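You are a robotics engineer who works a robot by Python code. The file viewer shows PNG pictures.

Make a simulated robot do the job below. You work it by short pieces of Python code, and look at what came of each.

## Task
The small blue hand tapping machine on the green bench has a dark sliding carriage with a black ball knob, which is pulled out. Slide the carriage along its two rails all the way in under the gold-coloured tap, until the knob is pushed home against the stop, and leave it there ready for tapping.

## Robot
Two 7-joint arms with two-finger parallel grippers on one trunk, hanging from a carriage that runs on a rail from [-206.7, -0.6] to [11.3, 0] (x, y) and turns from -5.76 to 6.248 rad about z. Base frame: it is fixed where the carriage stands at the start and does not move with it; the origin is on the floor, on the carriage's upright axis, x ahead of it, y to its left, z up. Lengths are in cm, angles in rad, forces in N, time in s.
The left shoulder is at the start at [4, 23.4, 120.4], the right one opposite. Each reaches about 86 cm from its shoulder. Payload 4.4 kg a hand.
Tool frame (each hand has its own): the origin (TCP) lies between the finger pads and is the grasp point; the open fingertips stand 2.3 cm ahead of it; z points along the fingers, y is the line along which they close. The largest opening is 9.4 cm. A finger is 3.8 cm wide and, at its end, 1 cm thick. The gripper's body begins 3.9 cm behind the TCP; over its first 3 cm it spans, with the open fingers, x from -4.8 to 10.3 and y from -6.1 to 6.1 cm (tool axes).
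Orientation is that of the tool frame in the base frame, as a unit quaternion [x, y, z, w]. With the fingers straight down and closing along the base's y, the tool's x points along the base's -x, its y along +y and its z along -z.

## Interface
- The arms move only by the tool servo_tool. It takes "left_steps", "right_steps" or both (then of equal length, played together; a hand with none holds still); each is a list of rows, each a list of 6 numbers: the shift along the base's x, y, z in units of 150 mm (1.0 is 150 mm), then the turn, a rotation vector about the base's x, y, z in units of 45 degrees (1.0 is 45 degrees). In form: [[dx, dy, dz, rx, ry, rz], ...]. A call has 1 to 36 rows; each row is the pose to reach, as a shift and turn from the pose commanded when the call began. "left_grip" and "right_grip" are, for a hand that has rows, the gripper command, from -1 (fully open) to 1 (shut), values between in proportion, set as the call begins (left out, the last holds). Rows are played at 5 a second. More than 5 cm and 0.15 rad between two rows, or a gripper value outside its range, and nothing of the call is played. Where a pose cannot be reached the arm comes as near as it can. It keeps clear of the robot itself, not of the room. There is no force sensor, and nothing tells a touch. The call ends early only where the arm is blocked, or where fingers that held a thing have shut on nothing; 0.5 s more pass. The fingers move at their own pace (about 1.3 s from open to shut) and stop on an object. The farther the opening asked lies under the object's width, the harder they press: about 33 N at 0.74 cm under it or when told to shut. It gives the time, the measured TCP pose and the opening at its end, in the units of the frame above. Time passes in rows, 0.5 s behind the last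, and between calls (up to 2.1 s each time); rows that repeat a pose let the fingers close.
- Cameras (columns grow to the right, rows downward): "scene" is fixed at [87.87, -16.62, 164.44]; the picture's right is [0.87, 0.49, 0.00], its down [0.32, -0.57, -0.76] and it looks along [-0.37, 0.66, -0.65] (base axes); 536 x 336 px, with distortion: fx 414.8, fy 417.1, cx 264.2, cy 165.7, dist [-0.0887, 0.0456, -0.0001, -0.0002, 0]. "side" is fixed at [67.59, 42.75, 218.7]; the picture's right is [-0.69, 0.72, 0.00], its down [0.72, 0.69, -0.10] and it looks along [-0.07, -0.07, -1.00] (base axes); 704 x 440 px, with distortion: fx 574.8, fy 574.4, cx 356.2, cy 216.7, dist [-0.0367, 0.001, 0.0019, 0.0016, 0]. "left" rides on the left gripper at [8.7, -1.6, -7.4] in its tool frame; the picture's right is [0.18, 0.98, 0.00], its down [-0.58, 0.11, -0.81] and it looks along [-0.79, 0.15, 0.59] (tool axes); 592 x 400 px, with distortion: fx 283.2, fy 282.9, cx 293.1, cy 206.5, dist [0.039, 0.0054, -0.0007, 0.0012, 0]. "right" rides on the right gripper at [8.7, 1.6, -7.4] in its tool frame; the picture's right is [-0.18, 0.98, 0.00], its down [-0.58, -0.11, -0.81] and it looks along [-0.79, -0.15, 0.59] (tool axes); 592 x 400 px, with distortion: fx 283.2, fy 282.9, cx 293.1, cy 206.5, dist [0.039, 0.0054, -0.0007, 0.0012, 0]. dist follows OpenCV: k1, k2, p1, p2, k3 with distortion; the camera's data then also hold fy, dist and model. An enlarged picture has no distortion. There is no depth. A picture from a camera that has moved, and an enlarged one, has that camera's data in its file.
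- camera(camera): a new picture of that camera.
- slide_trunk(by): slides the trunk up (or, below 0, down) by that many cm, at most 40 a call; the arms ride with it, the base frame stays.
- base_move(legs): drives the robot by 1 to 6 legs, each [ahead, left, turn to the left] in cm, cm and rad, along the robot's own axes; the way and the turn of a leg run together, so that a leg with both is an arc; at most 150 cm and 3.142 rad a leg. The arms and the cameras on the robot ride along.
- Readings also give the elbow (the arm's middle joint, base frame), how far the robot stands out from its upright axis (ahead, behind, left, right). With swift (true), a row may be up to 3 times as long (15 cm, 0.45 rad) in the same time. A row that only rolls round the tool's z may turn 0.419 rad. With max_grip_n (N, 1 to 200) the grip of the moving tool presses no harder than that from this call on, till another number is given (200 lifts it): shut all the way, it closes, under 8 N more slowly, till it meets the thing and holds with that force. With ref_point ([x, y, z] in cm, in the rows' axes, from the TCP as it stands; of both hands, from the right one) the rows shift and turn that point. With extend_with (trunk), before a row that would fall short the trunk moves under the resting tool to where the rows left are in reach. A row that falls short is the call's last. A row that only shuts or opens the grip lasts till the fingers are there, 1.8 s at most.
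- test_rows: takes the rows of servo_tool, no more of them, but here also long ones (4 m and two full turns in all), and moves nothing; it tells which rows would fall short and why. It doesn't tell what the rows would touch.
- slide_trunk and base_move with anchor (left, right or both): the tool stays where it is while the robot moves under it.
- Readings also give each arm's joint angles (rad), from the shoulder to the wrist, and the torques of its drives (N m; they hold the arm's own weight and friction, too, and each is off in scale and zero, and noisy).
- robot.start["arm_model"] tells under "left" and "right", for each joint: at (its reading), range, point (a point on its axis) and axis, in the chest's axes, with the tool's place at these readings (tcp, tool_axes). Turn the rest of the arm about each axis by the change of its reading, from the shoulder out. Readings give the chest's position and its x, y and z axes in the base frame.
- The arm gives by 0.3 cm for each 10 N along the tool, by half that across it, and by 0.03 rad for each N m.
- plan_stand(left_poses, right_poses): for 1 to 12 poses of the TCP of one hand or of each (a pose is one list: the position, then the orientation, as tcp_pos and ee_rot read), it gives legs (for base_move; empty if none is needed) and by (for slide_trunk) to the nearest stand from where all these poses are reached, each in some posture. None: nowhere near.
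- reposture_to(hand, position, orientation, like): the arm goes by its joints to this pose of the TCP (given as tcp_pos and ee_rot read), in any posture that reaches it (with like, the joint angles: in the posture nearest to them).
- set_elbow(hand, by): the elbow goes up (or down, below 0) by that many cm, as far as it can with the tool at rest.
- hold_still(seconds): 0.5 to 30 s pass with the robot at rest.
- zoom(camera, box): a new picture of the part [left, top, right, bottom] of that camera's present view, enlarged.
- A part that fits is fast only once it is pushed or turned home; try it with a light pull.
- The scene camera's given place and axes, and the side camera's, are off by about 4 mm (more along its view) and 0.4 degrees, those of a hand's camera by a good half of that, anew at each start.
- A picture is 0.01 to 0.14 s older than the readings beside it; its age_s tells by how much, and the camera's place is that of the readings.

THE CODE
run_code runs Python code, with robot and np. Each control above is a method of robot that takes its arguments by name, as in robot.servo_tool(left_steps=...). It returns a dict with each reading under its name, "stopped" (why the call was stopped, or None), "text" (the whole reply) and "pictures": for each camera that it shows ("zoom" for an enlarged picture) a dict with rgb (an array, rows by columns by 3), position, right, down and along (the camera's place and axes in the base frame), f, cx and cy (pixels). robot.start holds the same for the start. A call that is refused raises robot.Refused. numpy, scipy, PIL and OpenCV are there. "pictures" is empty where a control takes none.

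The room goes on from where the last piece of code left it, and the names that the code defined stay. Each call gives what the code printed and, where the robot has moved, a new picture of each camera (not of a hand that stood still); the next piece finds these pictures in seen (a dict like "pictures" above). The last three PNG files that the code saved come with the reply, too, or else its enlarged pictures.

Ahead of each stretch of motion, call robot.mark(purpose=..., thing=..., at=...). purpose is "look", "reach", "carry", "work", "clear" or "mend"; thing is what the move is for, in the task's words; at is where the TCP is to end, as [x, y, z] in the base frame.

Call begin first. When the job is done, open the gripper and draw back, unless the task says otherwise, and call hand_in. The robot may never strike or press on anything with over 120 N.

Request:
begin()

```text
The code runs in /workdir/runs/start0.
time_s: 0.0
left_tcp_pos: [31.21, 43.41, 119.36]
left_ee_rot: [0.0, 1.0, 0.0, 0.0]
left_grip_width: 9.42
left_joint angles: [0.721, 1.529, -0.185, 2.222, 1.89, -2.011, 0.742]
left_joint torques: [7.28, 12.6, 7.61, -0.39, -0.06, 0.16, 0.09]
left_elbow: [7.59, 60.71, 120.82]
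right_tcp_pos: [60.78, 0.02, 121.27]
right_ee_rot: [0.001, 1.0, 0.0, 0.0]
right_grip_width: 9.4
right_joint angles: [1.759, 0.099, -1.365, 1.052, -1.515, 1.857, -2.161]
right_joint torques: [26.41, 3.18, 6.5, -1.65, 0.25, 0.06, 0.22]
right_elbow: [40.96, -24.0, 127.97]
trunk travel left (down, up): [-34.1, 42.9]
robot x, y, heading: [-0.05, 0.08, -0.002]
stands out: [66.1, 9.4, 68.0, 31.9]
chest position: [-0.04, -0.03, 120.43]
chest axes: [[1.0, 0.0, 0.0], [0.0, 1.0, 0.0], [0.0, 0.0, 1.0]]
at 0 s; pictures: scene, right, left, side
```

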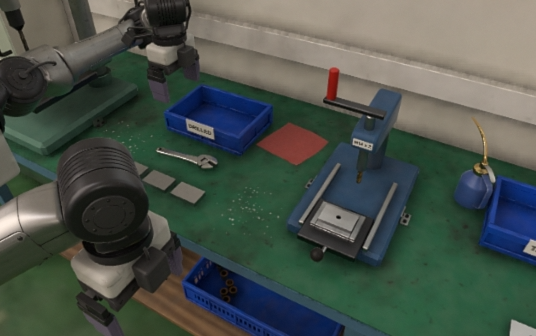

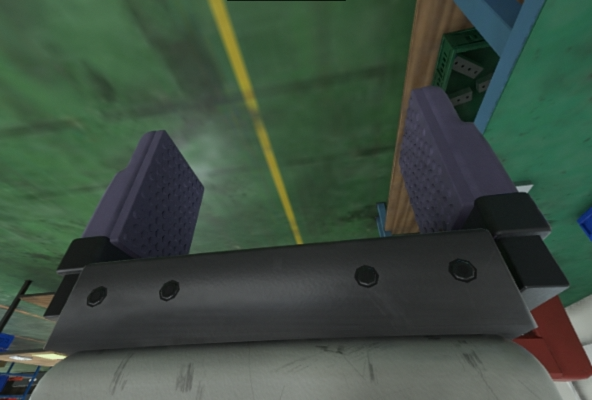

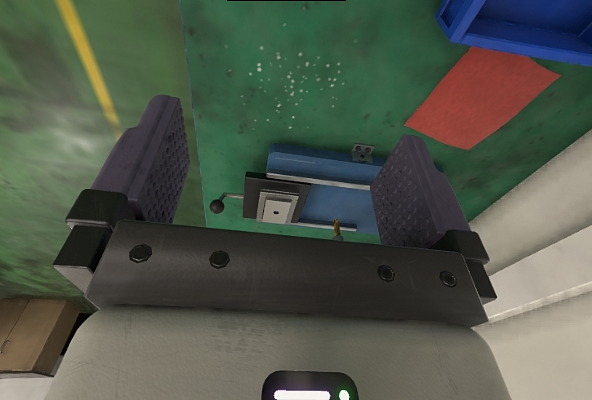

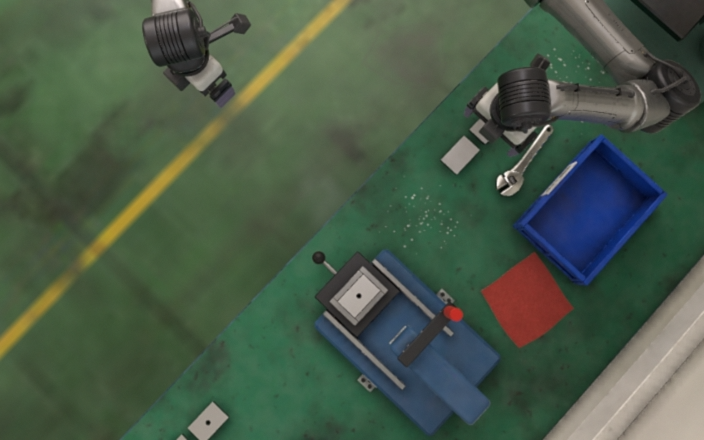

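```python
from PIL import Image
print(robot.start.keys())
for k,p in robot.start['pictures'].items(): print(k,{a:b for a,b in p.items() if a!='rgb'})
z1=robot.zoom(camera='scene',box=[275,130,435,280])['pictures']['zoom']
z2=robot.zoom(camera='side',box=[290,230,520,440])['pictures']['zoom']
z3=robot.zoom(camera='left',box=[195,130,395,255])['pictures']['zoom']
for i,z in enumerate([z1,z2,z3]):
    print({a:b for a,b in z.items() if a!='rgb'},z['rgb'].shape)
    Image.fromarray(z['rgb']).save(f'z{i+1}.png')
print(robot.start['arm_model'])
```

```text
dict_keys(['stopped', 'text', 'time_s', 'left_tcp_pos', 'left_ee_rot', 'left_grip_width', 'left_joint angles', 'left_joint torques', 'left_elbow', 'right_tcp_pos', 'right_ee_rot', 'right_grip_width', 'right_joint angles', 'right_joint torques', 'right_elbow', 'trunk travel left (down, up)', 'robot x, y, heading', 'stands out', 'chest position', 'chest axes', 'pictures', 'arm_model'])
scene {'position': array([ 87.87, -16.62, 164.44]), 'right': array([0.8699, 0.4932, 0.    ]), 'down': array([ 0.3227, -0.5692, -0.7562]), 'along': array([-0.3729,  0.6579, -0.6543]), 'f': 414.8, 'cx': 264.2, 'cy': 165.7, 'fy': 417.1, 'dist': array([-0.0887,  0.0456, -0.0001, -0.0002,  0.    ]), 'model': 'radial', 'age_s': 0.125}
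right {'position': array([ 52.08,   1.73, 128.64]), 'right': array([1.859e-01, 9.826e-01, 3.000e-04]), 'down': array([ 0.5807, -0.1101,  0.8067]), 'along': array([ 0.7926, -0.1497, -0.591 ]), 'f': 283.2, 'cx': 293.1, 'cy': 206.5, 'fy': 282.9, 'dist': array([ 0.039 ,  0.0054, -0.0007,  0.0012,  0.    ]), 'model': 'radial', 'age_s': 0.124}
left {'position': array([ 22.47,  41.83, 126.77]), 'right': array([-0.1851,  0.9827, -0.0012]), 'down': array([0.5804, 0.1103, 0.8069]), 'along': array([ 0.793 ,  0.1486, -0.5907]), 'f': 283.2, 'cx': 293.1, 'cy': 206.5, 'fy': 282.9, 'dist': array([ 0.039 ,  0.0054, -0.0007,  0.0012,  0.    ]), 'model': 'radial', 'age_s': 0.104}
side {'position': array([ 67.59,  42.75, 218.7 ]), 'right': array([-0.6926,  0.7213,  0.    ]), 'down': array([ 0.7177,  0.6892, -0.0993]), 'along': array([-0.0716, -0.0688, -0.9951]), 'f': 574.8, 'cx': 356.2, 'cy': 216.7, 'fy': 574.4, 'dist': array([-0.0367,  0.001 ,  0.0019,  0.0016,  0.    ]), 'model': 'radial', 'age_s': 0.101}
{'position': array([ 87.87, -16.62, 164.44]), 'right': array([0.8699, 0.4932, 0.    ]), 'down': array([ 0.3227, -0.5692, -0.7562]), 'along': array([-0.3729,  0.6579, -0.6543]), 'f': 905.3, 'cx': 65.9, 'cy': 78.6, 'age_s': 0.125} (332, 536, 3)
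{'position': array([ 67.59,  42.75, 218.7 ]), 'right': array([-0.6926,  0.7213,  0.    ]), 'down': array([ 0.7177,  0.6892, -0.0993]), 'along': array([-0.0716, -0.0688, -0.9951]), 'f': 1200.9, 'cx': 249.7, 'cy': -27.8, 'age_s': 0.101} (442, 704, 3)
{'position': array([ 22.47,  41.83, 126.77]), 'right': array([-0.1851,  0.9827, -0.0012]), 'down': array([0.5804, 0.1103, 0.8069]), 'along': array([ 0.793 ,  0.1486, -0.5907]), 'f': 842.8, 'cx': 290.7, 'cy': 240.8, 'age_s': 0.104} (399, 592, 3)
{'left': {'at': [0.72117, 1.52856, -0.18466, 2.22093, 1.89054, -2.0101, 0.74264], 'range': [[-1.15192, 2.96706], [-0.40143, 2.56563], [-2.56563, 2.56563], [0.03491, 2.51327], [-2.86234, 2.86234], [-2.00713, 2.00713], [-3.00197, 3.00197]], 'point': [[4.0, 16.14, 0.0], [4.0, 23.43, 0.0], [4.31, 34.66, -0.35], [7.73, 60.83, 0.42], [16.37, 56.94, 5.74], [31.14, 43.41, 15.17], [31.15, 43.41, 9.67]], 'axis': [[0.0, -1.0, 0.0], [0.7511, 0.0, 0.6602], [-0.0278, -0.9991, 0.0317], [0.5106, -0.0414, -0.8588], [-0.6672, 0.6109, -0.4261], [-0.6754, -0.7375, 0.0001], [-0.0006, 0.0007, 1.0]], 'slides': [False, False, False, False, False, False, False], 'tcp': [31.15, 43.4, -1.03], 'tool_axes': [[-1.0, -0.0011, -0.0006], [-0.0011, 1.0, -0.0007], [0.0006, -0.0007, -1.0]]}, 'right': {'at': [1.75964, 0.10018, -1.36502, 1.05243, -1.51442, 1.85773, -2.16054], 'range': [[-1.15192, 2.96706], [-0.40143, 2.56563], [-2.56563, 2.56563], [0.03491, 2.51327], [-2.86234, 2.86234], [-2.00713, 2.00713], [-3.00197, 3.00197]], 'point': [[4.0, -16.14, 0.0], [4.0, -23.44, 0.0], [14.98, -24.56, 2.1], [40.78, -24.13, 7.68], [48.91, -17.62, 10.8], [60.74, 0.01, 17.06], [60.74, 0.02, 11.56]], 'axis': [[0.0, -1.0, 0.0], [0.1878, 0.0, -0.9822], [0.9773, -0.0999, 0.1868], [-0.2039, -0.2034, 0.9576], [0.5344, 0.7965, 0.2829], [-0.8305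, 0.557, 0.0004], [-0.0004, 0.0002, -1.0]], 'slides': [False, False, False, False, False, False, False], 'tcp': [60.73, 0.02, 0.86], 'tool_axes': [[-1.0, 0.0011, 0.0004], [0.0011, 1.0, 0.0002], [-0.0004, 0.0002, -1.0]]}}
at 0 s; pictures: z1.png, z2.png, z3.png
```

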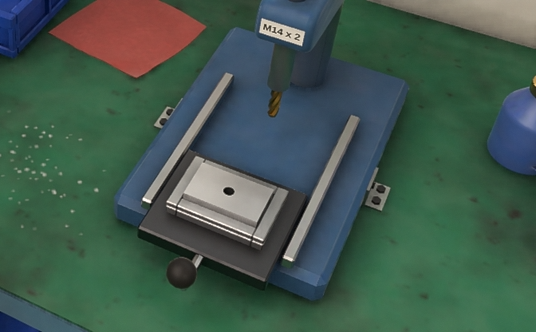

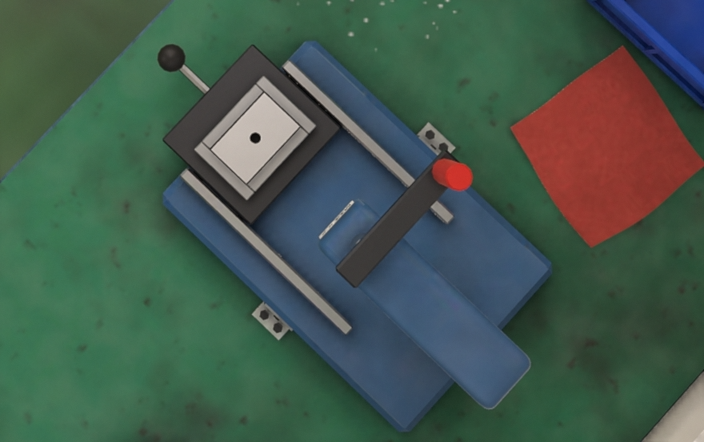

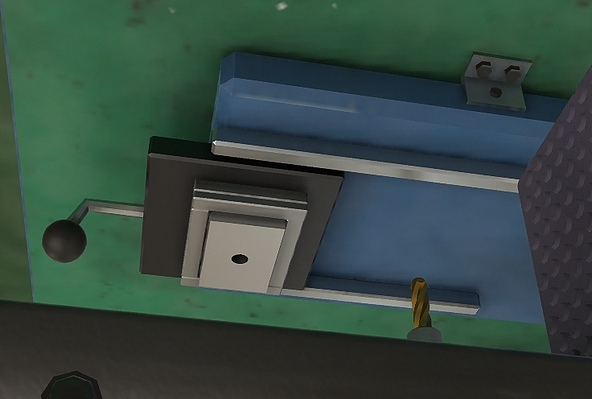

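```python
import cv2
def ray(p,u,v):
    if 'dist' in p and p.get('dist') is not None:
        K=np.array([[p['f'],0,p['cx']],[0,p.get('fy',p['f']),p['cy']],[0,0,1]])
        x,y=cv2.undistortPoints(np.array([[[u,v]]],float),K,np.array(p['dist']))[0,0]
    else:
        x,y=(u-p['cx'])/p['f'],(v-p['cy'])/p['f']
    d=np.array(p['right'])*x+np.array(p['down'])*y+np.array(p['along'])
    return np.array(p['position']),d/np.linalg.norm(d)
def tri(*obs):
    A=np.zeros((3,3));b=np.zeros(3);R=[ray(*o) for o in obs]
    for o,d in R:
        M=np.eye(3)-np.outer(d,d);A+=M;b+=M@o
    X=np.linalg.solve(A,b)
    return X.round(2),[round(float(np.linalg.norm(np.cross(X-o,d))),2) for o,d in R]
def proj(p,X):
    d=np.array(X)-p['position'];x,y,z=d@p['right'],d@p['down'],d@p['along']
    if 'dist' in p:
        K=np.array([[p['f'],0,p['cx']],[0,p.get('fy',p['f']),p['cy']],[0,0,1]])
        return cv2.projectPoints(np.array([[x,y,z]],float),np.zeros(3),np.zeros(3),K,np.array(p['dist']))[0][0,0]
    return np.array([p['cx']+p['f']*x/z,p['cy']+p['f']*y/z])
print('knob',tri((z1,181,272),(z2,171,57.5),(z3,64,241)))
print('hole',tri((z1,229,191),(z2,255.5,138),(z3,240,259)))
print('tap tip',tri((z1,272,116),(z3,419,279)))
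print('rail L front',tri((z1,146,203),(z2,287,65),(z3,214,149)))
print('rail L back',tri((z1,230,74),(z2,451,218)))
print('rail R front',tri((z1,289,260),(z2,184,173)))
print('rail R back',tri((z1,355,117),(z2,349,330),(z3,478,311)))
print('carr FL',tri((z1,138,227),(z2,252,45),(z3,149,154)))
print('carr FR',tri((z1,266,281),(z2,164,140),(z3,140,273)))
print('carr BL',tri((z1,191,151),(z2,340,126),(z3,343,176)))
print('carr BR',tri((z1,306,196),(z2,252,222)))
S=robot.start['pictures']
print('red top',tri((S['scene'],334,70),(S['side'],455,314)))
za=robot.zoom(camera='scene',box=[295,215,355,270])['pictures']['zoom']
zb=robot.zoom(camera='side',box=[300,240,380,300])['pictures']['zoom']
zc=robot.zoom(camera='scene',box=[300,55,430,195])['pictures']['zoom']
for n,z in zip('abc',[za,zb,zc]): Image.fromarray(z['rgb']).save(f'z{n}.png')
```

```text
knob (array([70.8 , 35.  , 93.33]), [0.55, 0.65, 0.4])
hole (array([70.79, 47.05, 93.25]), [0.63, 0.62, 0.37])
tap tip (array([71.03, 60.65, 93.04]), [0.35, 0.35])
rail L front (array([62.96, 44.12, 90.17]), [0.39, 0.53, 0.3])
rail L back (array([63.06, 67.08, 91.7 ]), [0.59, 0.59])
rail R front (array([78.91, 43.74, 91.18]), [0.45, 0.45])
rail R back (array([78.57, 67.9 , 90.44]), [0.77, 0.67, 0.38])
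carr FL (array([63.9 , 40.09, 90.66]), [0.51, 0.62, 0.38])
carr FR (array([77.77, 40.2 , 90.6 ]), [0.59, 0.56, 0.3])
carr BL (array([63.89, 52.86, 90.6 ]), [0.89, 0.81, 0.44])
carr BR (array([77.66, 52.37, 91.65]), [0.53, 0.53])
red top (array([ 61.41,  59.19, 122.73]), [0.39, 0.39])
at 0 s; pictures: za.png, zb.png, zc.png
```

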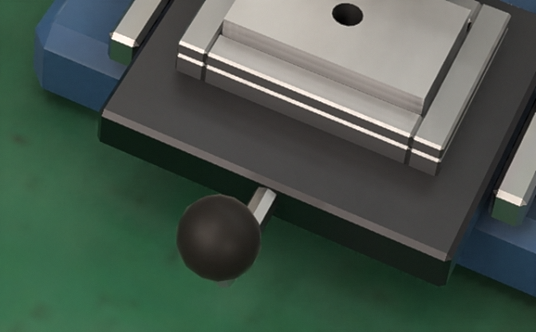

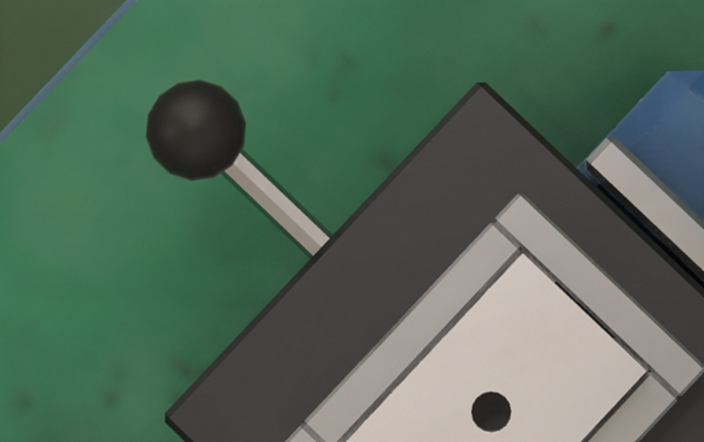

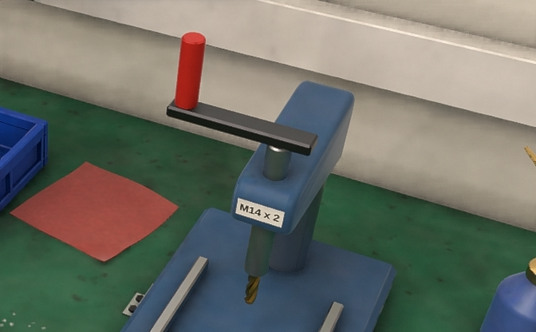

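```python
from scipy.spatial.transform import Rotation as Rot
from scipy.optimize import least_squares
def adj(p,e):
    q=dict(p);B=np.array([p['right'],p['down'],p['along']]).T
    B2=B@Rot.from_rotvec(e[3:]).as_matrix()
    q['position']=p['position']+B@e[:3];q['right'],q['down'],q['along']=B2.T
    return q
OBS={'knob':[('c',z1,181,272),('s',z2,171,57.5),('l',z3,64,241),('c',za,218.5,238),('s',zb,195.5,129.5)],
'hole':[('c',z1,229,191),('s',z2,255.5,138),('l',z3,240,259),('c',za,347.5,14),('s',zb,491,411)],
'tap':[('c',z1,272,115),('l',z3,419,280)],
'rLf':[('c',z1,146,203),('s',z2,287,65),('l',z3,214,150)],
'rLb':[('c',z1,230,74),('s',z2,451,218)],
'rRf':[('c',z1,289,260),('s',z2,184,173)],
'rRb':[('c',z1,355,117),('s',z2,349,330),('l',z3,478,311)],
'cFL':[('c',za,104,110),('s',zb,480,85),('l',z3,149,154)],
'cFR':[('c',za,446,256),('s',zb,167,415),('l',z3,140,273)],
'red':[('c',zc,193,38),('s',z2,458,177)],
'clothA':[('c',z1,136,77),('s',z2,511,128),('l',S['left'],404.5,124)],
'clothB':[('c',z1,206,27),('s',z2,591,247),('l',S['left'],469,149.5)],
'clothC':[('c',z1,50,33),('s',z2,623,46)],
'labL':[('c',zc,238,198),('s',z2,353,201)],
'labR':[('c',zc,285,212),('s',z2,320,237)],
}
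def BA(OBS):
    names=list(OBS);cams='csl';sg={'c':(.4,.007),'s':(.4,.007),'l':(.22,.004)}
    X0=np.array([tri(*[o[1:] for o in OBS[n]])[0] for n in names])
    def f(v):
        E={c:v[6*i:6*i+6] for i,c in enumerate(cams)};X=v[18:].reshape(-1,3);r=[]
        for c in cams: r+=list(E[c][:3]/sg[c][0])+list(E[c][3:]/sg[c][1])
        for n,x in zip(names,X):
            for c,p,u,w in OBS[n]:
                s=max(1.0,0.08*p['f']/np.linalg.norm(x-p['position']))
                r+=list((proj(adj(p,E[c]),x)-[u,w])/s)
        return np.array(r)
    s=least_squares(f,np.r_[np.zeros(18),X0.ravel()],loss='soft_l1')
    return {c:s.x[6*i:6*i+6] for i,c in enumerate(cams)},dict(zip(names,s.x[18:].reshape(-1,3))),s
E,P,s=BA(OBS)
print(np.sqrt(np.mean(s.fun**2)));print({c:e.round(3) for c,e in E.items()})
for n,x in P.items(): print(n,x.round(2))
R0=Rot.from_quat(robot.start['left_ee_rot']);p0=np.array(robot.start['left_tcp_pos'])
dR=Rot.from_euler('x',12,degrees=True)*Rot.from_euler('y',-16,degrees=True)
Rg=dR*R0;print(Rg.as_matrix().T.round(3))
zt=Rg.as_matrix()[:,2]
g=P['knob']-0.6*zt;h=g-8*zt
rv=dR.as_rotvec()/(np.pi/4)
rows=[list((x-p0)/15)+list(rv) for x in (h,g,g+[0,7,0],g+[0,14.5,0])]
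print(g,h);print(robot.test_rows(left_steps=rows)['text'])
```

```text
0.5425687023365795
{'c': array([-0.059,  0.303,  0.333, -0.002, -0.004, -0.002]), 's': array([ 0.052,  0.093, -0.197, -0.005,  0.003,  0.004]), 'l': array([-0.036,  0.047, -0.033, -0.001, -0.001, -0.002])}
knob [70.89 35.08 93.04]
hole [70.86 47.17 92.95]
tap [70.8  60.24 93.12]
rLf [63.04 44.29 90.04]
rLb [62.82 68.06 90.07]
rRf [78.91 44.34 89.72]
rRb [78.69 68.13 90.07]
cFL [64.02 40.24 90.37]
cFR [77.75 40.25 90.47]
red [ 61.15  60.08 121.58]
clothA [50.69 67.14 84.98]
clothB [54.23 82.39 84.6 ]
clothC [35.36 70.24 84.41]
labL [ 68.5   57.01 108.2 ]
labR [ 72.98  57.06 108.23]
[[-0.961  0.057 -0.27 ]
 [ 0.     0.978  0.208]
 [ 0.276  0.2   -0.94 ]]
[70.7270125  34.95793127 93.60090683] [ 68.52191365  33.35907092 101.1229534 ]
every row is in reach
at 0 s; pictures: scene, side
```

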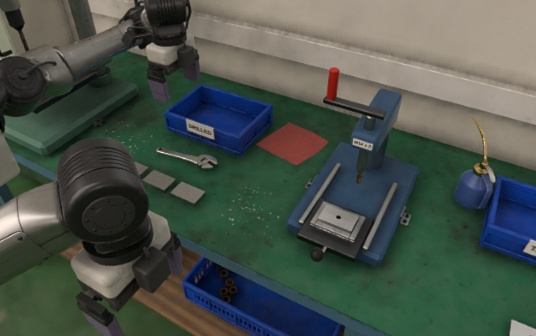

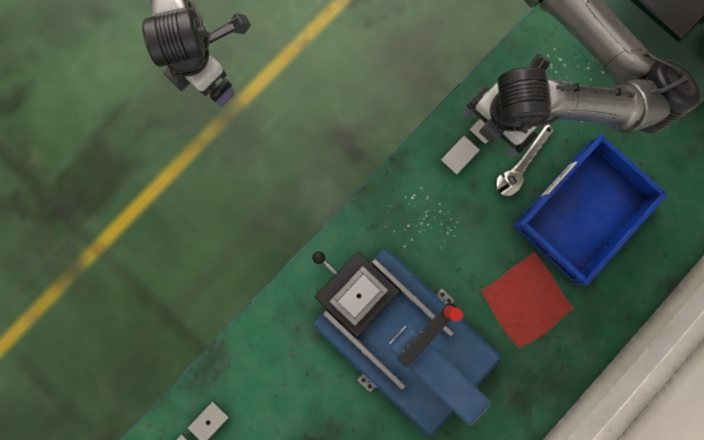

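```python
zd=robot.zoom(camera='scene',box=[315,165,395,225])['pictures']['zoom']
ze=robot.zoom(camera='left',box=[255,182,355,247])['pictures']['zoom']
for n,z in zip('de',[zd,ze]):
    im=Image.fromarray(z['rgb']);im.resize((im.width*2,im.height*2),Image.LANCZOS).save(f'z{n}.png')
```

```text
at 0 s; pictures: zd.png, ze.png
```

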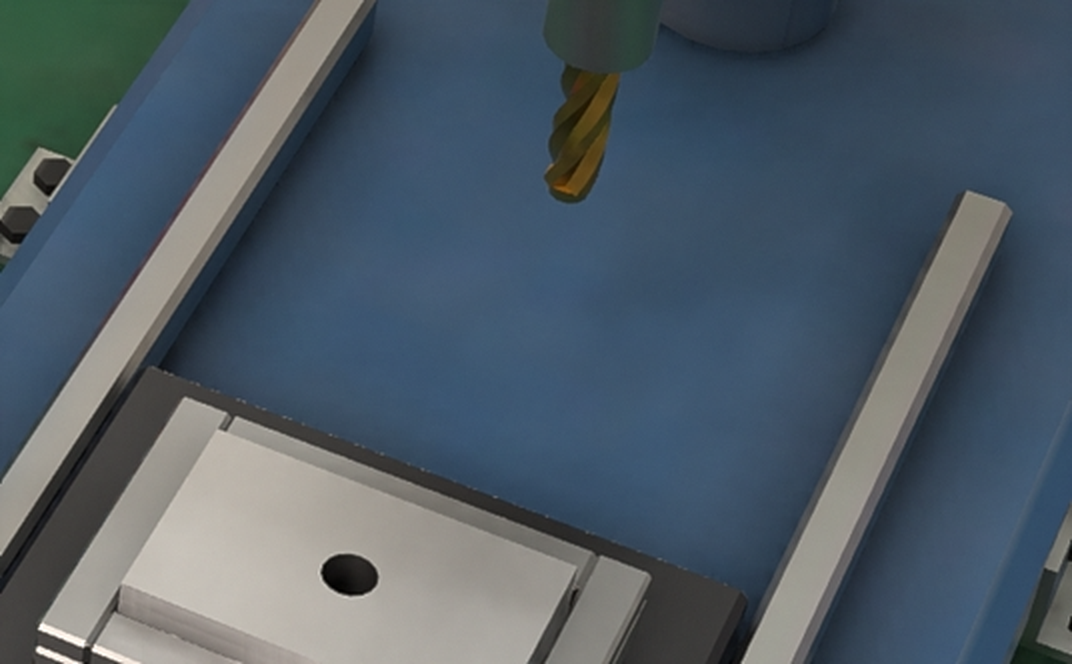

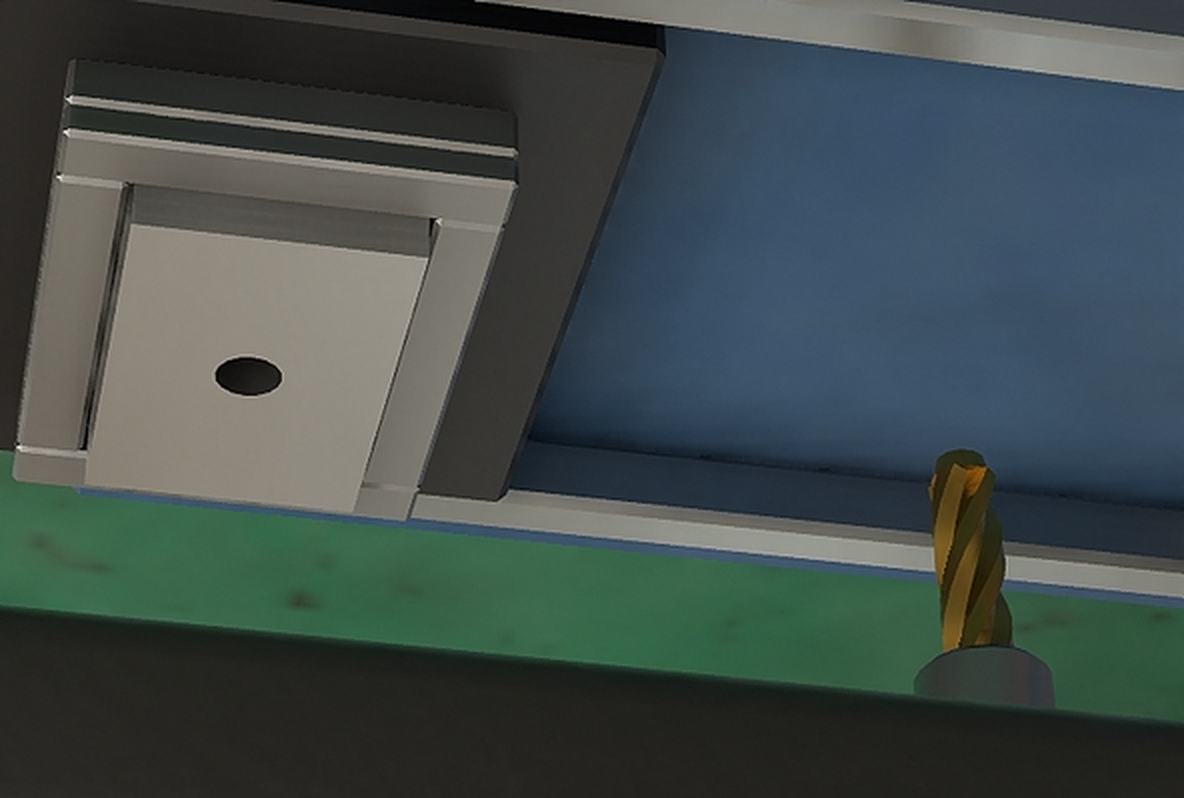

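```python
OBS['tap']=[('c',zd,569/2,190/2),('l',ze,959/2,462/2)]
OBS['hole2']=[('c',zd,349.5/2,574.5/2),('l',ze,248.5/2,376/2)]
E,P,s=BA(OBS)
for n in ['knob','hole','hole2','tap']: print(n,P[n].round(2))
print('hole->tap',(P['tap']-P['hole2']).round(2))
def pose(r): return np.array(r['left_tcp_pos']),Rot.from_quat(r['left_ee_rot'])
g=P['knob']-0.6*zt;h=g-7*zt
n=16;rows=[]
c1=p0+np.array([14,-4,-3]);c2=h-7*zt
for i in range(1,n+1):
    t=i/n;u=t*t*(3-2*t)*0.7+0.3*t
    x=(1-u)**3*p0+3*(1-u)**2*u*c1+3*(1-u)*u*u*c2+u**3*h
    rows.append([float(a) for a in list((x-p0)/15)+list(rv*u)])
print(np.linalg.norm(np.diff(np.array([[0]*6]+rows)[:,:3],axis=0),axis=1)*15)
print(robot.test_rows(left_steps=rows)['text'])
```

```text
knob [70.91 35.07 93.03]
hole [70.88 47.16 92.94]
hole2 [70.87 47.15 92.93]
tap [70.84 60.18 93.16]
hole->tap [-0.03 13.03  0.23]
[1.20632408 1.9280994  2.61868925 3.25350087 3.79080982 4.1831335
 4.38902398 4.38329539 4.16417445 3.75635025 3.2093146  2.59065261
 1.97396337 1.42108283 0.96054031 0.57415009]
every row is in reach
at 0 s; pictures: scene, side
```

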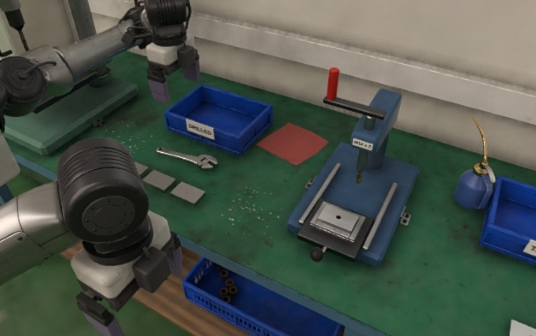

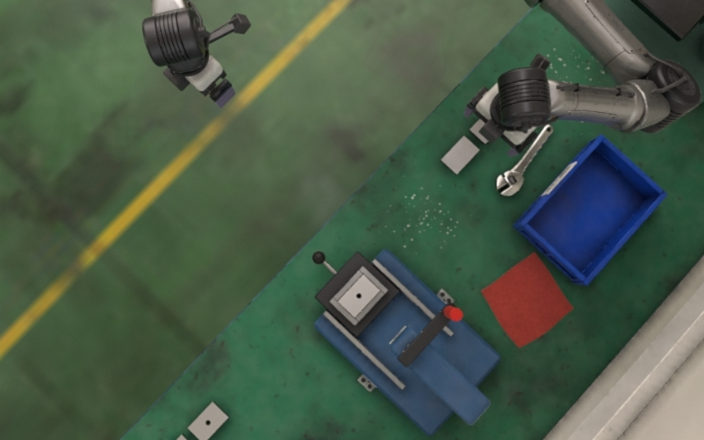

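```python
robot.mark(purpose='reach',thing='black ball knob of the carriage',at=[float(a) for a in g])
r=robot.servo_tool(left_steps=rows,left_grip=-0.2)
print(r['text']);cmd=h.copy()
print('target',h,Rg.as_quat())
```

```text
time_s: 3.6
left_tcp_pos: [68.71, 33.74, 100.27]
left_ee_rot: [0.014, 0.985, 0.1, 0.138]
left_grip_width: 5.6
left_joint angles: [1.328, 0.663, -1.267, 1.229, 1.028, -1.503, 0.497]
left_joint torques: [22.6, 1.66, 9.08, 2.49, -0.45, 0.36, 0.09]
left_elbow: [34.98, 43.97, 113.81]
right_tcp_pos: [60.77, 0.02, 121.26]
right_ee_rot: [0.001, 1.0, 0.0, 0.0]
right_grip_width: 9.4
right_joint angles: [1.768, 0.101, -1.379, 1.051, -1.501, 1.852, -2.162]
right_joint torques: [26.13, 3.51, 7.1, -2.44, 0.37, -0.1, 0.09]
right_elbow: [40.58, -23.91, 128.44]
left joints allow a turn about the tool's z of: [3.491, -3.665]
trunk travel left (down, up): [-34.1, 42.9]
robot x, y, heading: [-0.05, 0.08, -0.002]
stands out: [72.1, 9.4, 51.9, 31.9]
chest position: [0.0, -0.09, 120.35]
chest axes: [[1.0, 0.0, -0.0001], [0.0, 1.0, 0.0], [0.0001, 0.0, 1.0]]
target [ 68.81281287  33.55154854 100.17370842] [0.01454755 0.98484328 0.1035112  0.1384107 ]
at 4 s; pictures: scene, left, side
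```

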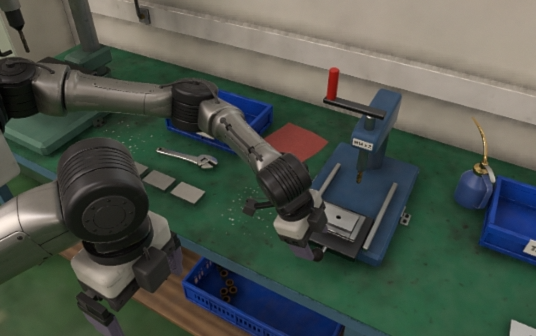

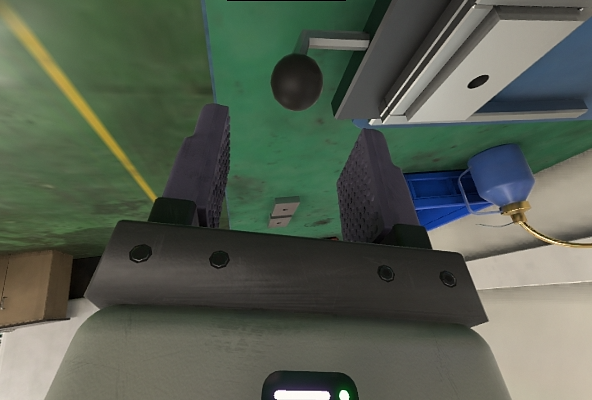

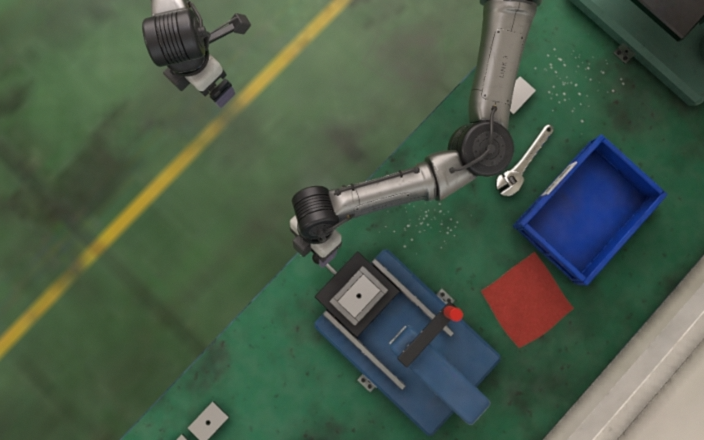

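```python
L1=seen['left']
print(proj(L1,P['knob']),proj(L1,P['hole']),proj(L1,P['cFR']),proj(L1,P['rRb']))
OBS['knob'].append(('l',L1,296.5,82));OBS['hole2'].append(('l',L1,478.5,81.5));OBS['cFR'].append(('l',L1,335,119))
E,P,s=BA(OBS)
print(np.sqrt(np.mean(s.fun**2)),{c:e.round(3) for c,e in E.items()})
for n_,x in P.items(): print(n_,x.round(2))
print('hole->tap',(P['tap']-P['hole2']).round(2))
pp,RR=pose(r);print('knob in tool',RR.inv().apply(P['knob']-pp))
a=ray(L1,271,82)[1];b=ray(L1,322.5,82)[1];print('diam',2*np.sin(np.arccos(a@b)/2)*np.linalg.norm(P['knob']-L1['position']))
print('cam rel',L1['position']-pp)
```

```text
[294.85717258  84.38703394] [476.65166896  82.97571136] [334.35460896 119.96128863] [580.89193603 114.62831085]
0.5278681862681184 {'c': array([-0.077,  0.304,  0.381, -0.002, -0.004, -0.001]), 's': array([ 0.065,  0.103, -0.155, -0.004,  0.003,  0.004]), 'l': array([-0.038,  0.047, -0.017, -0.   , -0.001, -0.001])}
knob [70.84 35.09 93.  ]
hole [70.82 47.17 92.93]
tap [70.79 60.18 93.16]
rLf [63.   44.29 90.03]
rLb [62.79 68.06 90.04]
rRf [78.86 44.34 89.69]
rRb [78.66 68.12 90.05]
cFL [63.98 40.24 90.35]
cFR [77.71 40.24 90.44]
red [ 61.13  60.08 121.55]
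clothA [50.66 67.14 84.97]
clothB [54.21 82.38 84.59]
clothC [35.33 70.25 84.39]
labL [ 68.47  57.01 108.17]
labR [ 72.95  57.06 108.19]
hole2 [70.81 47.16 92.93]
hole->tap [-0.02 13.02  0.23]
knob in tool [-0.02022486 -0.14315459  7.69627754]
diam 2.895675243801821
cam rel [-10.41  -2.81   4.33]
at 4 s; pictures: none, as the robot has not moved
```

```python
g=P['knob']-0.5*zt
def line(d,n):
    out=[]
    for i in range(1,n+1):
        t=i/n;u=0.7*t*t*(3-2*t)+0.3*t
        out.append([float(a) for a in np.array(d)*u/15]+[0.,0.,0.])
    return out
robot.mark(purpose='reach',thing='black ball knob of the carriage',at=[float(a) for a in g])
d=g-pp
r=robot.servo_tool(left_steps=line(d,6));cmd=cmd+d
print(r['text']);print('goal',g)
pp,RR=pose(r)
if r['stopped'] is None and np.linalg.norm(pp-g)<0.5:
    r=robot.servo_tool(left_steps=[[0]*6],left_grip=1)
    print(r['text'])
rg=r
```

```text
time_s: 5.3
left_tcp_pos: [70.7, 34.71, 93.32]
left_ee_rot: [0.014, 0.985, 0.1, 0.138]
left_grip_width: 5.6
left_joint angles: [1.248, 0.595, -1.272, 1.044, 0.984, -1.36, 0.424]
left_joint torques: [22.94, 3.17, 8.28, 3.56, -0.49, 0.43, 0.19]
left_elbow: [35.37, 42.07, 110.63]
right_tcp_pos: [60.78, 0.02, 121.27]
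right_ee_rot: [0.001, 1.0, 0.0, 0.0]
right_grip_width: 9.4
right_joint angles: [1.768, 0.101, -1.379, 1.051, -1.501, 1.85, -2.162]
right_joint torques: [26.47, 3.71, 6.97, -2.07, 0.32, -0.03, 0.06]
right_elbow: [40.76, -24.38, 128.15]
left joints allow a turn about the tool's z of: [3.491, -3.491]
trunk travel left (down, up): [-34.1, 42.9]
robot x, y, heading: [-0.05, 0.08, -0.002]
stands out: [74.0, 9.4, 49.5, 31.9]
chest position: [0.01, -0.09, 120.35]
chest axes: [[1.0, 0.0, 0.0], [0.0, 1.0, 0.0], [0.0, 0.0, 1.0]]
goal [70.70662149 34.98594473 93.46782566]
time_s: 6.4
left_tcp_pos: [70.63, 35.21, 93.44]
left_ee_rot: [0.012, 0.985, 0.103, 0.138]
left_grip_width: 2.94
left_joint angles: [1.246, 0.597, -1.271, 1.04, 0.984, -1.358, 0.422]
left_joint torques: [22.02, -1.77, 8.0, 5.74, 0.59, 0.89, 0.18]
left_elbow: [35.12, 41.88, 110.94]
right_tcp_pos: [60.71, 0.15, 121.27]
right_ee_rot: [0.0, 1.0, 0.001, 0.0]
right_grip_width: 9.4
right_joint angles: [1.768, 0.101, -1.379, 1.051, -1.501, 1.85, -2.161]
right_joint torques: [25.98, 3.87, 7.98, -2.06, 0.57, -0.07, 0.11]
right_elbow: [40.55, -24.09, 128.22]
left joints allow a turn about the tool's z of: [3.491, -3.491]
trunk travel left (down, up): [-34.1, 42.9]
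robot x, y, heading: [-0.05, 0.08, -0.002]
stands out: [74.1, 9.4, 49.7, 31.8]
chest position: [0.02, 0.12, 120.43]
chest axes: [[1.0, 0.0003, 0.0], [-0.0003, 1.0, 0.001], [0.0, -0.001, 1.0]]
at 6 s; pictures: scene, left, side
```

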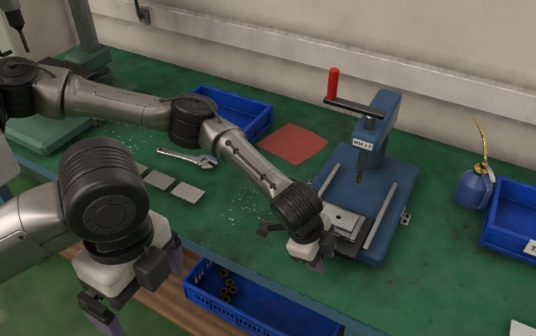

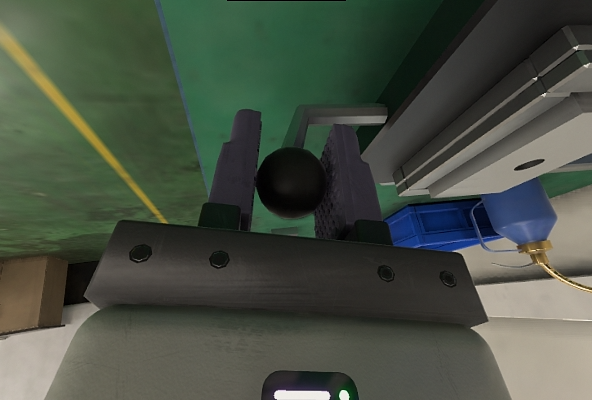

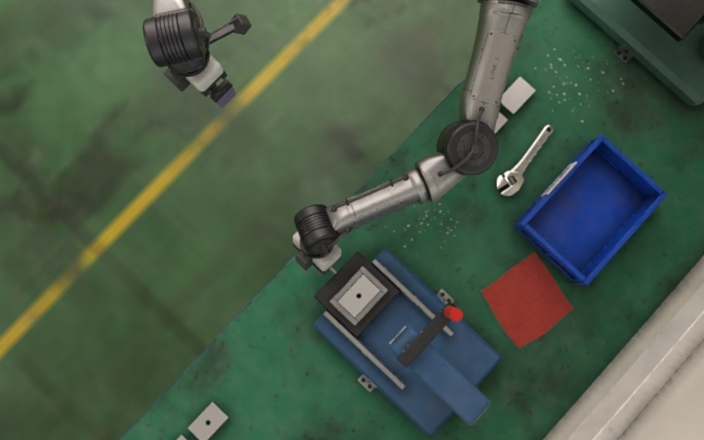

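```python
Lg=seen['left'];pg,_=pose(rg)
d=np.array([-0.1,14.0,0.0])
ys=[0.4,1.2,2.3,3.6,5.0,6.4,7.8,9.1,10.2,11.1,11.9,12.5,13.0,13.4,13.75,14.0]
rows=[[float(a) for a in d*y/14/15]+[0.,0.,0.] for y in ys]
t=robot.test_rows(left_steps=rows)['text'];print(t)
if 'every row' in t:
    robot.mark(purpose='work',thing='carriage, by its black ball knob, in to the stop',at=[float(a) for a in pg+[-0.05,13.0,0]])
    r=robot.servo_tool(left_steps=rows);cmd=cmd+d
    print(r['text']);print('moved',pose(r)[0]-pg,'cmd',cmd)
    zf=robot.zoom(camera='scene',box=[315,155,405,225])['pictures']['zoom']
    zg=robot.zoom(camera='side',box=[290,230,520,440])['pictures']['zoom']
    for n_,z in zip('fg',[zf,zg]):
        im=Image.fromarray(z['rgb']);im.resize((im.width*2,im.height*2),Image.LANCZOS).save(f'z{n_}.png')
```

```text
every row is in reach
time_s: 9.9
left_tcp_pos: [70.6, 48.26, 93.43]
left_ee_rot: [0.015, 0.985, 0.099, 0.137]
left_grip_width: 2.94
left_joint angles: [1.257, 0.686, -1.227, 0.796, 1.075, -1.239, 0.093]
left_joint torques: [21.0, 10.11, 5.98, -0.89, -1.86, 0.66, 0.17]
left_elbow: [33.88, 44.88, 111.93]
right_tcp_pos: [60.73, -0.01, 121.28]
right_ee_rot: [0.001, 1.0, 0.0, 0.0]
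right_grip_width: 9.4
right_joint angles: [1.766, 0.101, -1.379, 1.052, -1.503, 1.85, -2.161]
right_joint torques: [26.22, 2.18, 7.15, -3.18, 0.35, 0.07, 0.27]
right_elbow: [40.57, -24.2, 128.15]
left joints allow a turn about the tool's z of: [3.142, -2.967]
trunk travel left (down, up): [-34.1, 42.9]
robot x, y, heading: [-0.06, 0.08, -0.002]
stands out: [74.0, 9.4, 52.8, 32.1]
chest position: [-0.06, -0.26, 120.49]
chest axes: [[1.0, -0.0005, -0.0003], [0.0005, 1.0, -0.0014], [0.0003, 0.0014, 1.0]]
moved [-3.000e-02  1.305e+01 -1.000e-02] cmd [70.70943436 48.79749327 93.37153408]
at 10 s; pictures: scene, right, left, side, zf.png, zg.png
```

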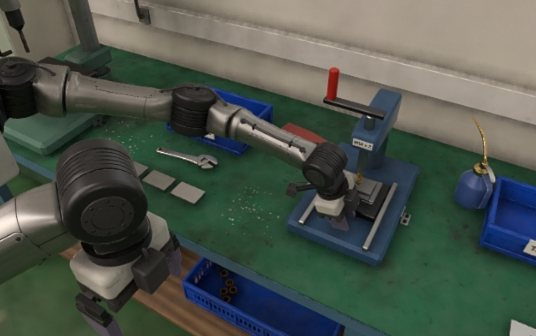

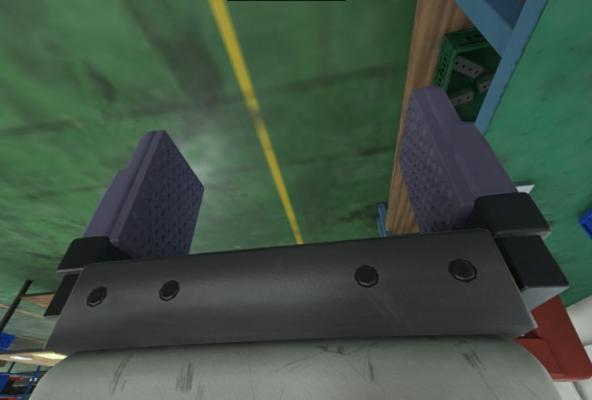

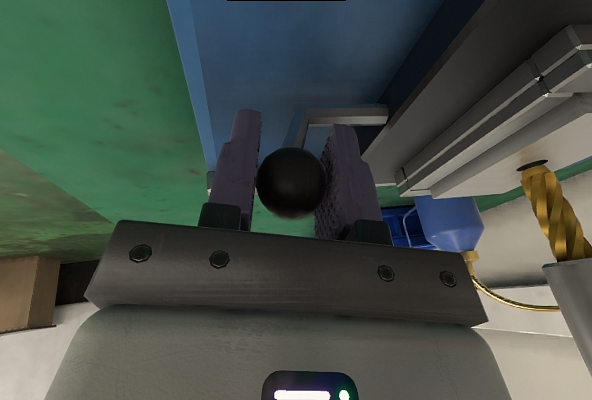

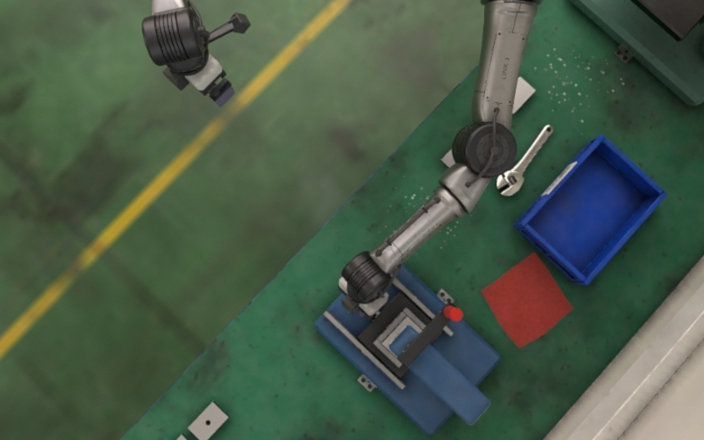

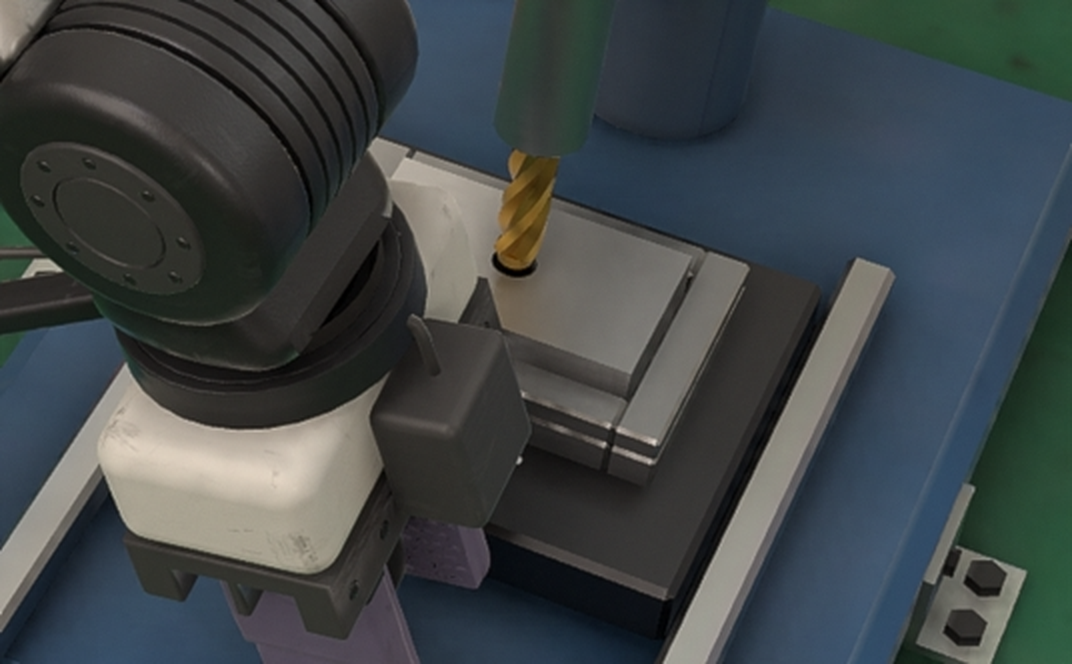

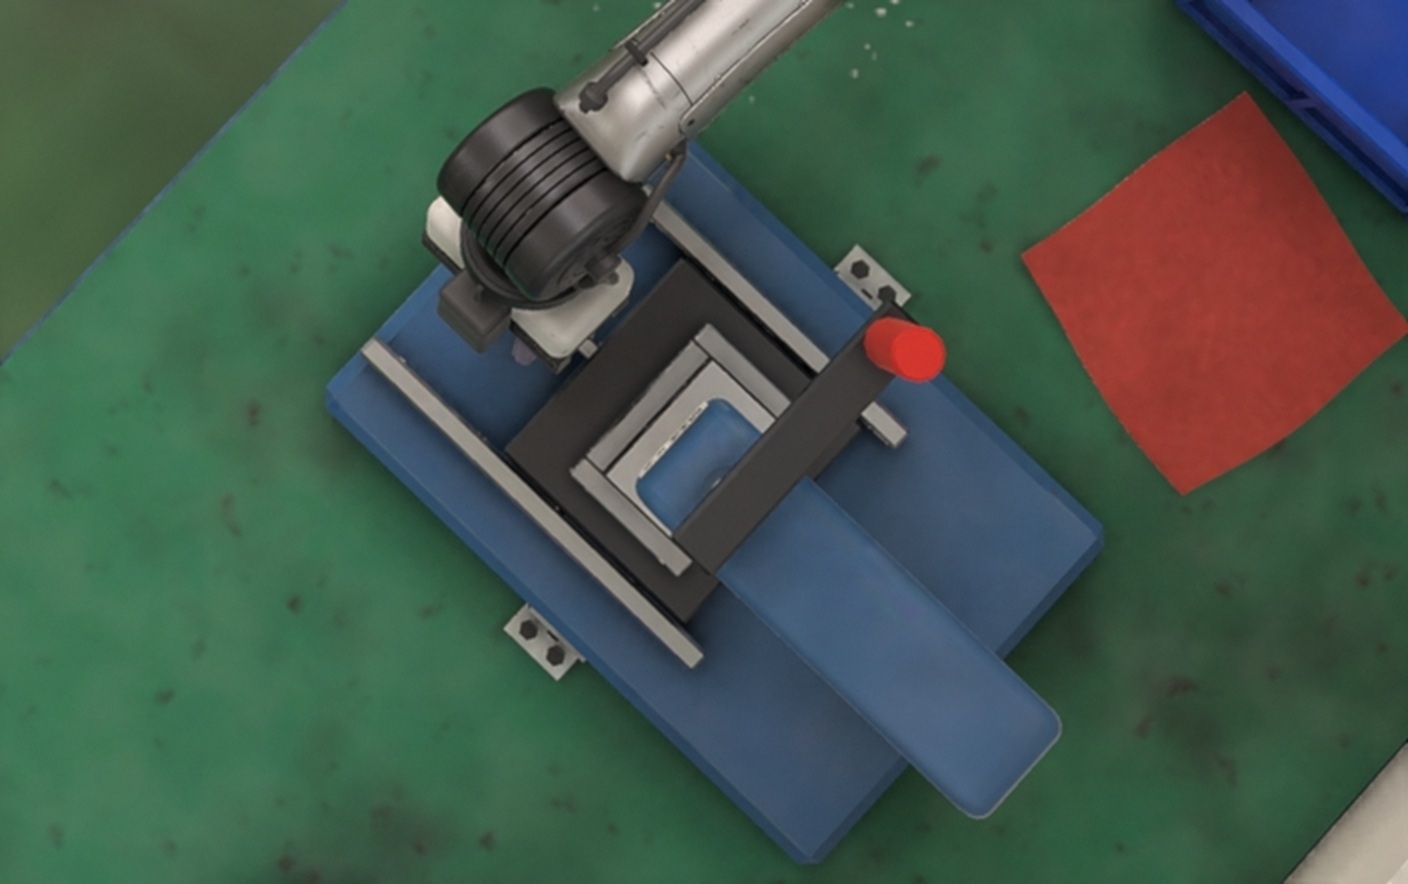

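```python
pb,_=pose(r)
box=[345,168,400,222]
b0=robot.zoom(camera='scene',box=box)['pictures']['zoom']
robot.mark(purpose='work',thing='black ball knob, pressed home against the stop',at=[float(a) for a in pb])
r=robot.servo_tool(left_steps=[[0,0.25/15,0,0,0,0],[0,0.5/15,0,0,0,0]]);cmd=cmd+[0,0.5,0]
print(r['text']);print('moved',pose(r)[0]-pb)
b1=robot.zoom(camera='scene',box=box)['pictures']['zoom']
def shift(a,b,X,w=30):
    u,v=proj(adj(a,E['c']),X).round().astype(int)
    A=cv2.cvtColor(a['rgb'],cv2.COLOR_RGB2GRAY);B=cv2.cvtColor(b['rgb'],cv2.COLOR_RGB2GRAY)
    q,st,er=cv2.calcOpticalFlowPyrLK(A,B,np.array([[[u,v]]],np.float32),None,winSize=(2*w+1,2*w+1))
    return (u,v),q[0,0]-[u,v],'px per cm of y',proj(a,np.array(X)+[0,1,0])-proj(a,X)
print(shift(b0,b1,[75.5,57,92.3]))
Image.fromarray(np.hstack([b0['rgb'],b1['rgb']])).save('cmp.png')
```

```text
time_s: 10.6
left_tcp_pos: [70.6, 48.26, 93.43]
left_ee_rot: [0.015, 0.985, 0.099, 0.138]
left_grip_width: 2.94
left_joint angles: [1.257, 0.686, -1.225, 0.792, 1.073, -1.239, 0.089]
left_joint torques: [21.98, 14.82, 6.08, -3.08, -2.89, 0.67, 0.03]
left_elbow: [33.64, 44.87, 111.96]
right_tcp_pos: [60.62, -0.16, 121.25]
right_ee_rot: [0.001, 1.0, 0.0, 0.0]
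right_grip_width: 9.4
right_joint angles: [1.766, 0.101, -1.379, 1.052, -1.503, 1.85, -2.161]
right_joint torques: [25.69, 3.81, 7.04, -1.49, 0.36, -0.13, 0.07]
right_elbow: [40.57, -24.2, 128.15]
left joints allow a turn about the tool's z of: [3.142, -2.967]
trunk travel left (down, up): [-34.1, 42.9]
robot x, y, heading: [-0.05, 0.08, -0.002]
stands out: [74.0, 9.4, 52.7, 32.2]
chest position: [-0.11, -0.22, 120.49]
chest axes: [[1.0, -0.0005, -0.0005], [0.0005, 1.0, -0.0024], [0.0005, 0.0024, 1.0]]
moved [0. 0. 0.]
((np.int64(261), np.int64(192)), array([0.00177002, 0.00215149]), 'px per cm of y', array([  8.176807  , -15.72422209]))
at 11 s; pictures: scene, side, cmp.png
```

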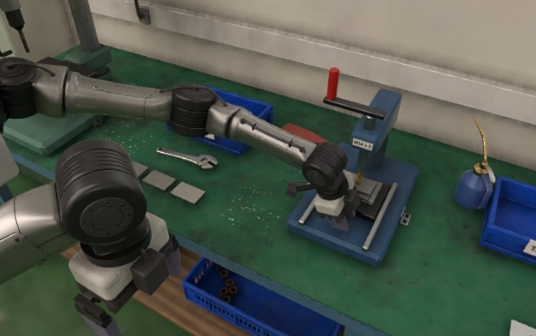

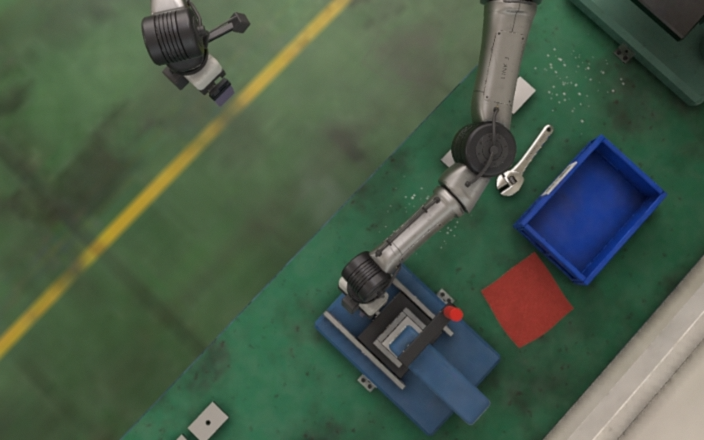

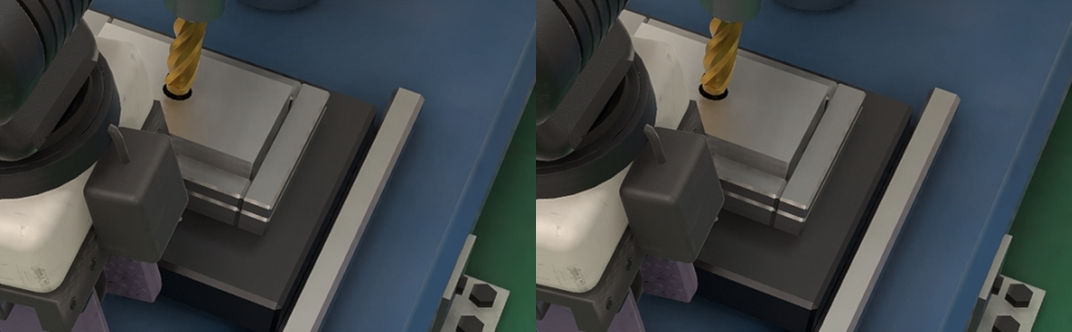

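```python
pb,_=pose(r)
end=np.array([-9.0,-13.0,17.0])
robot.mark(purpose='clear',thing='black ball knob of the carriage',at=[float(a) for a in pb+end])
r=robot.servo_tool(left_steps=[[0,-y/15,0,0,0,0] for y in (0.3,0.65,0.95)],left_grip=-0.25)
print(r['left_tcp_pos'],r['left_grip_width'],r['stopped'])
if r['left_grip_width']>4.2:
    n=11;rows=[];c1=-9*zt;c2=-14*zt+np.array([0,-2,0])
    for i in range(1,n+1):
        t=i/n;u=t*t*(3-2*t)*0.7+0.3*t
        x=3*(1-u)**2*u*c1+3*(1-u)*u*u*c2+u**3*end
        rows.append([float(a) for a in x/15]+[0.,0.,0.])
    r=robot.servo_tool(left_steps=rows,left_grip=-1)
    print(r['text'])
    b2=robot.zoom(camera='scene',box=box)['pictures']['zoom']
    print(shift(b1,b2,[75.5,57,92.3]))
    zh=robot.zoom(camera='scene',box=[275,130,435,280])['pictures']['zoom']
    Image.fromarray(np.hstack([b1['rgb'],b2['rgb']])).save('cmp.png')
    Image.fromarray(np.hstack([z1['rgb'],zh['rgb']])).save('cmp2.png')
```

```text
[70.57, 48.47, 93.42] 5.86 None
time_s: 14.2
left_tcp_pos: [61.8, 35.29, 110.51]
left_ee_rot: [0.016, 0.984, 0.104, 0.14]
left_grip_width: 9.32
left_joint angles: [1.429, 0.85, -1.204, 1.567, 1.129, -1.726, 0.585]
left_joint torques: [20.28, 1.93, 9.91, 1.93, -0.3, 0.15, 0.12]
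left_elbow: [30.73, 49.85, 117.82]
right_tcp_pos: [60.66, -0.02, 121.31]
right_ee_rot: [0.001, 1.0, 0.0, 0.0]
right_grip_width: 9.4
right_joint angles: [1.768, 0.101, -1.379, 1.051, -1.501, 1.85, -2.161]
right_joint torques: [25.8, 3.49, 7.67, -1.86, 0.32, -0.09, 0.17]
right_elbow: [40.57, -24.2, 128.15]
left joints allow a turn about the tool's z of: [3.665, -2.618]
trunk travel left (down, up): [-34.1, 42.9]
robot x, y, heading: [-0.05, 0.08, -0.002]
stands out: [66.1, 9.4, 57.6, 31.9]
chest position: [-0.01, 0.07, 120.32]
chest axes: [[1.0, 0.0, 0.0], [0.0, 1.0, -0.0002], [0.0, 0.0002, 1.0]]
((np.int64(261), np.int64(192)), array([-0.25689697,  0.07897949]), 'px per cm of y', array([  8.176807  , -15.72422209]))
at 14 s; pictures: scene, left, side, cmp.png, cmp2.png
```

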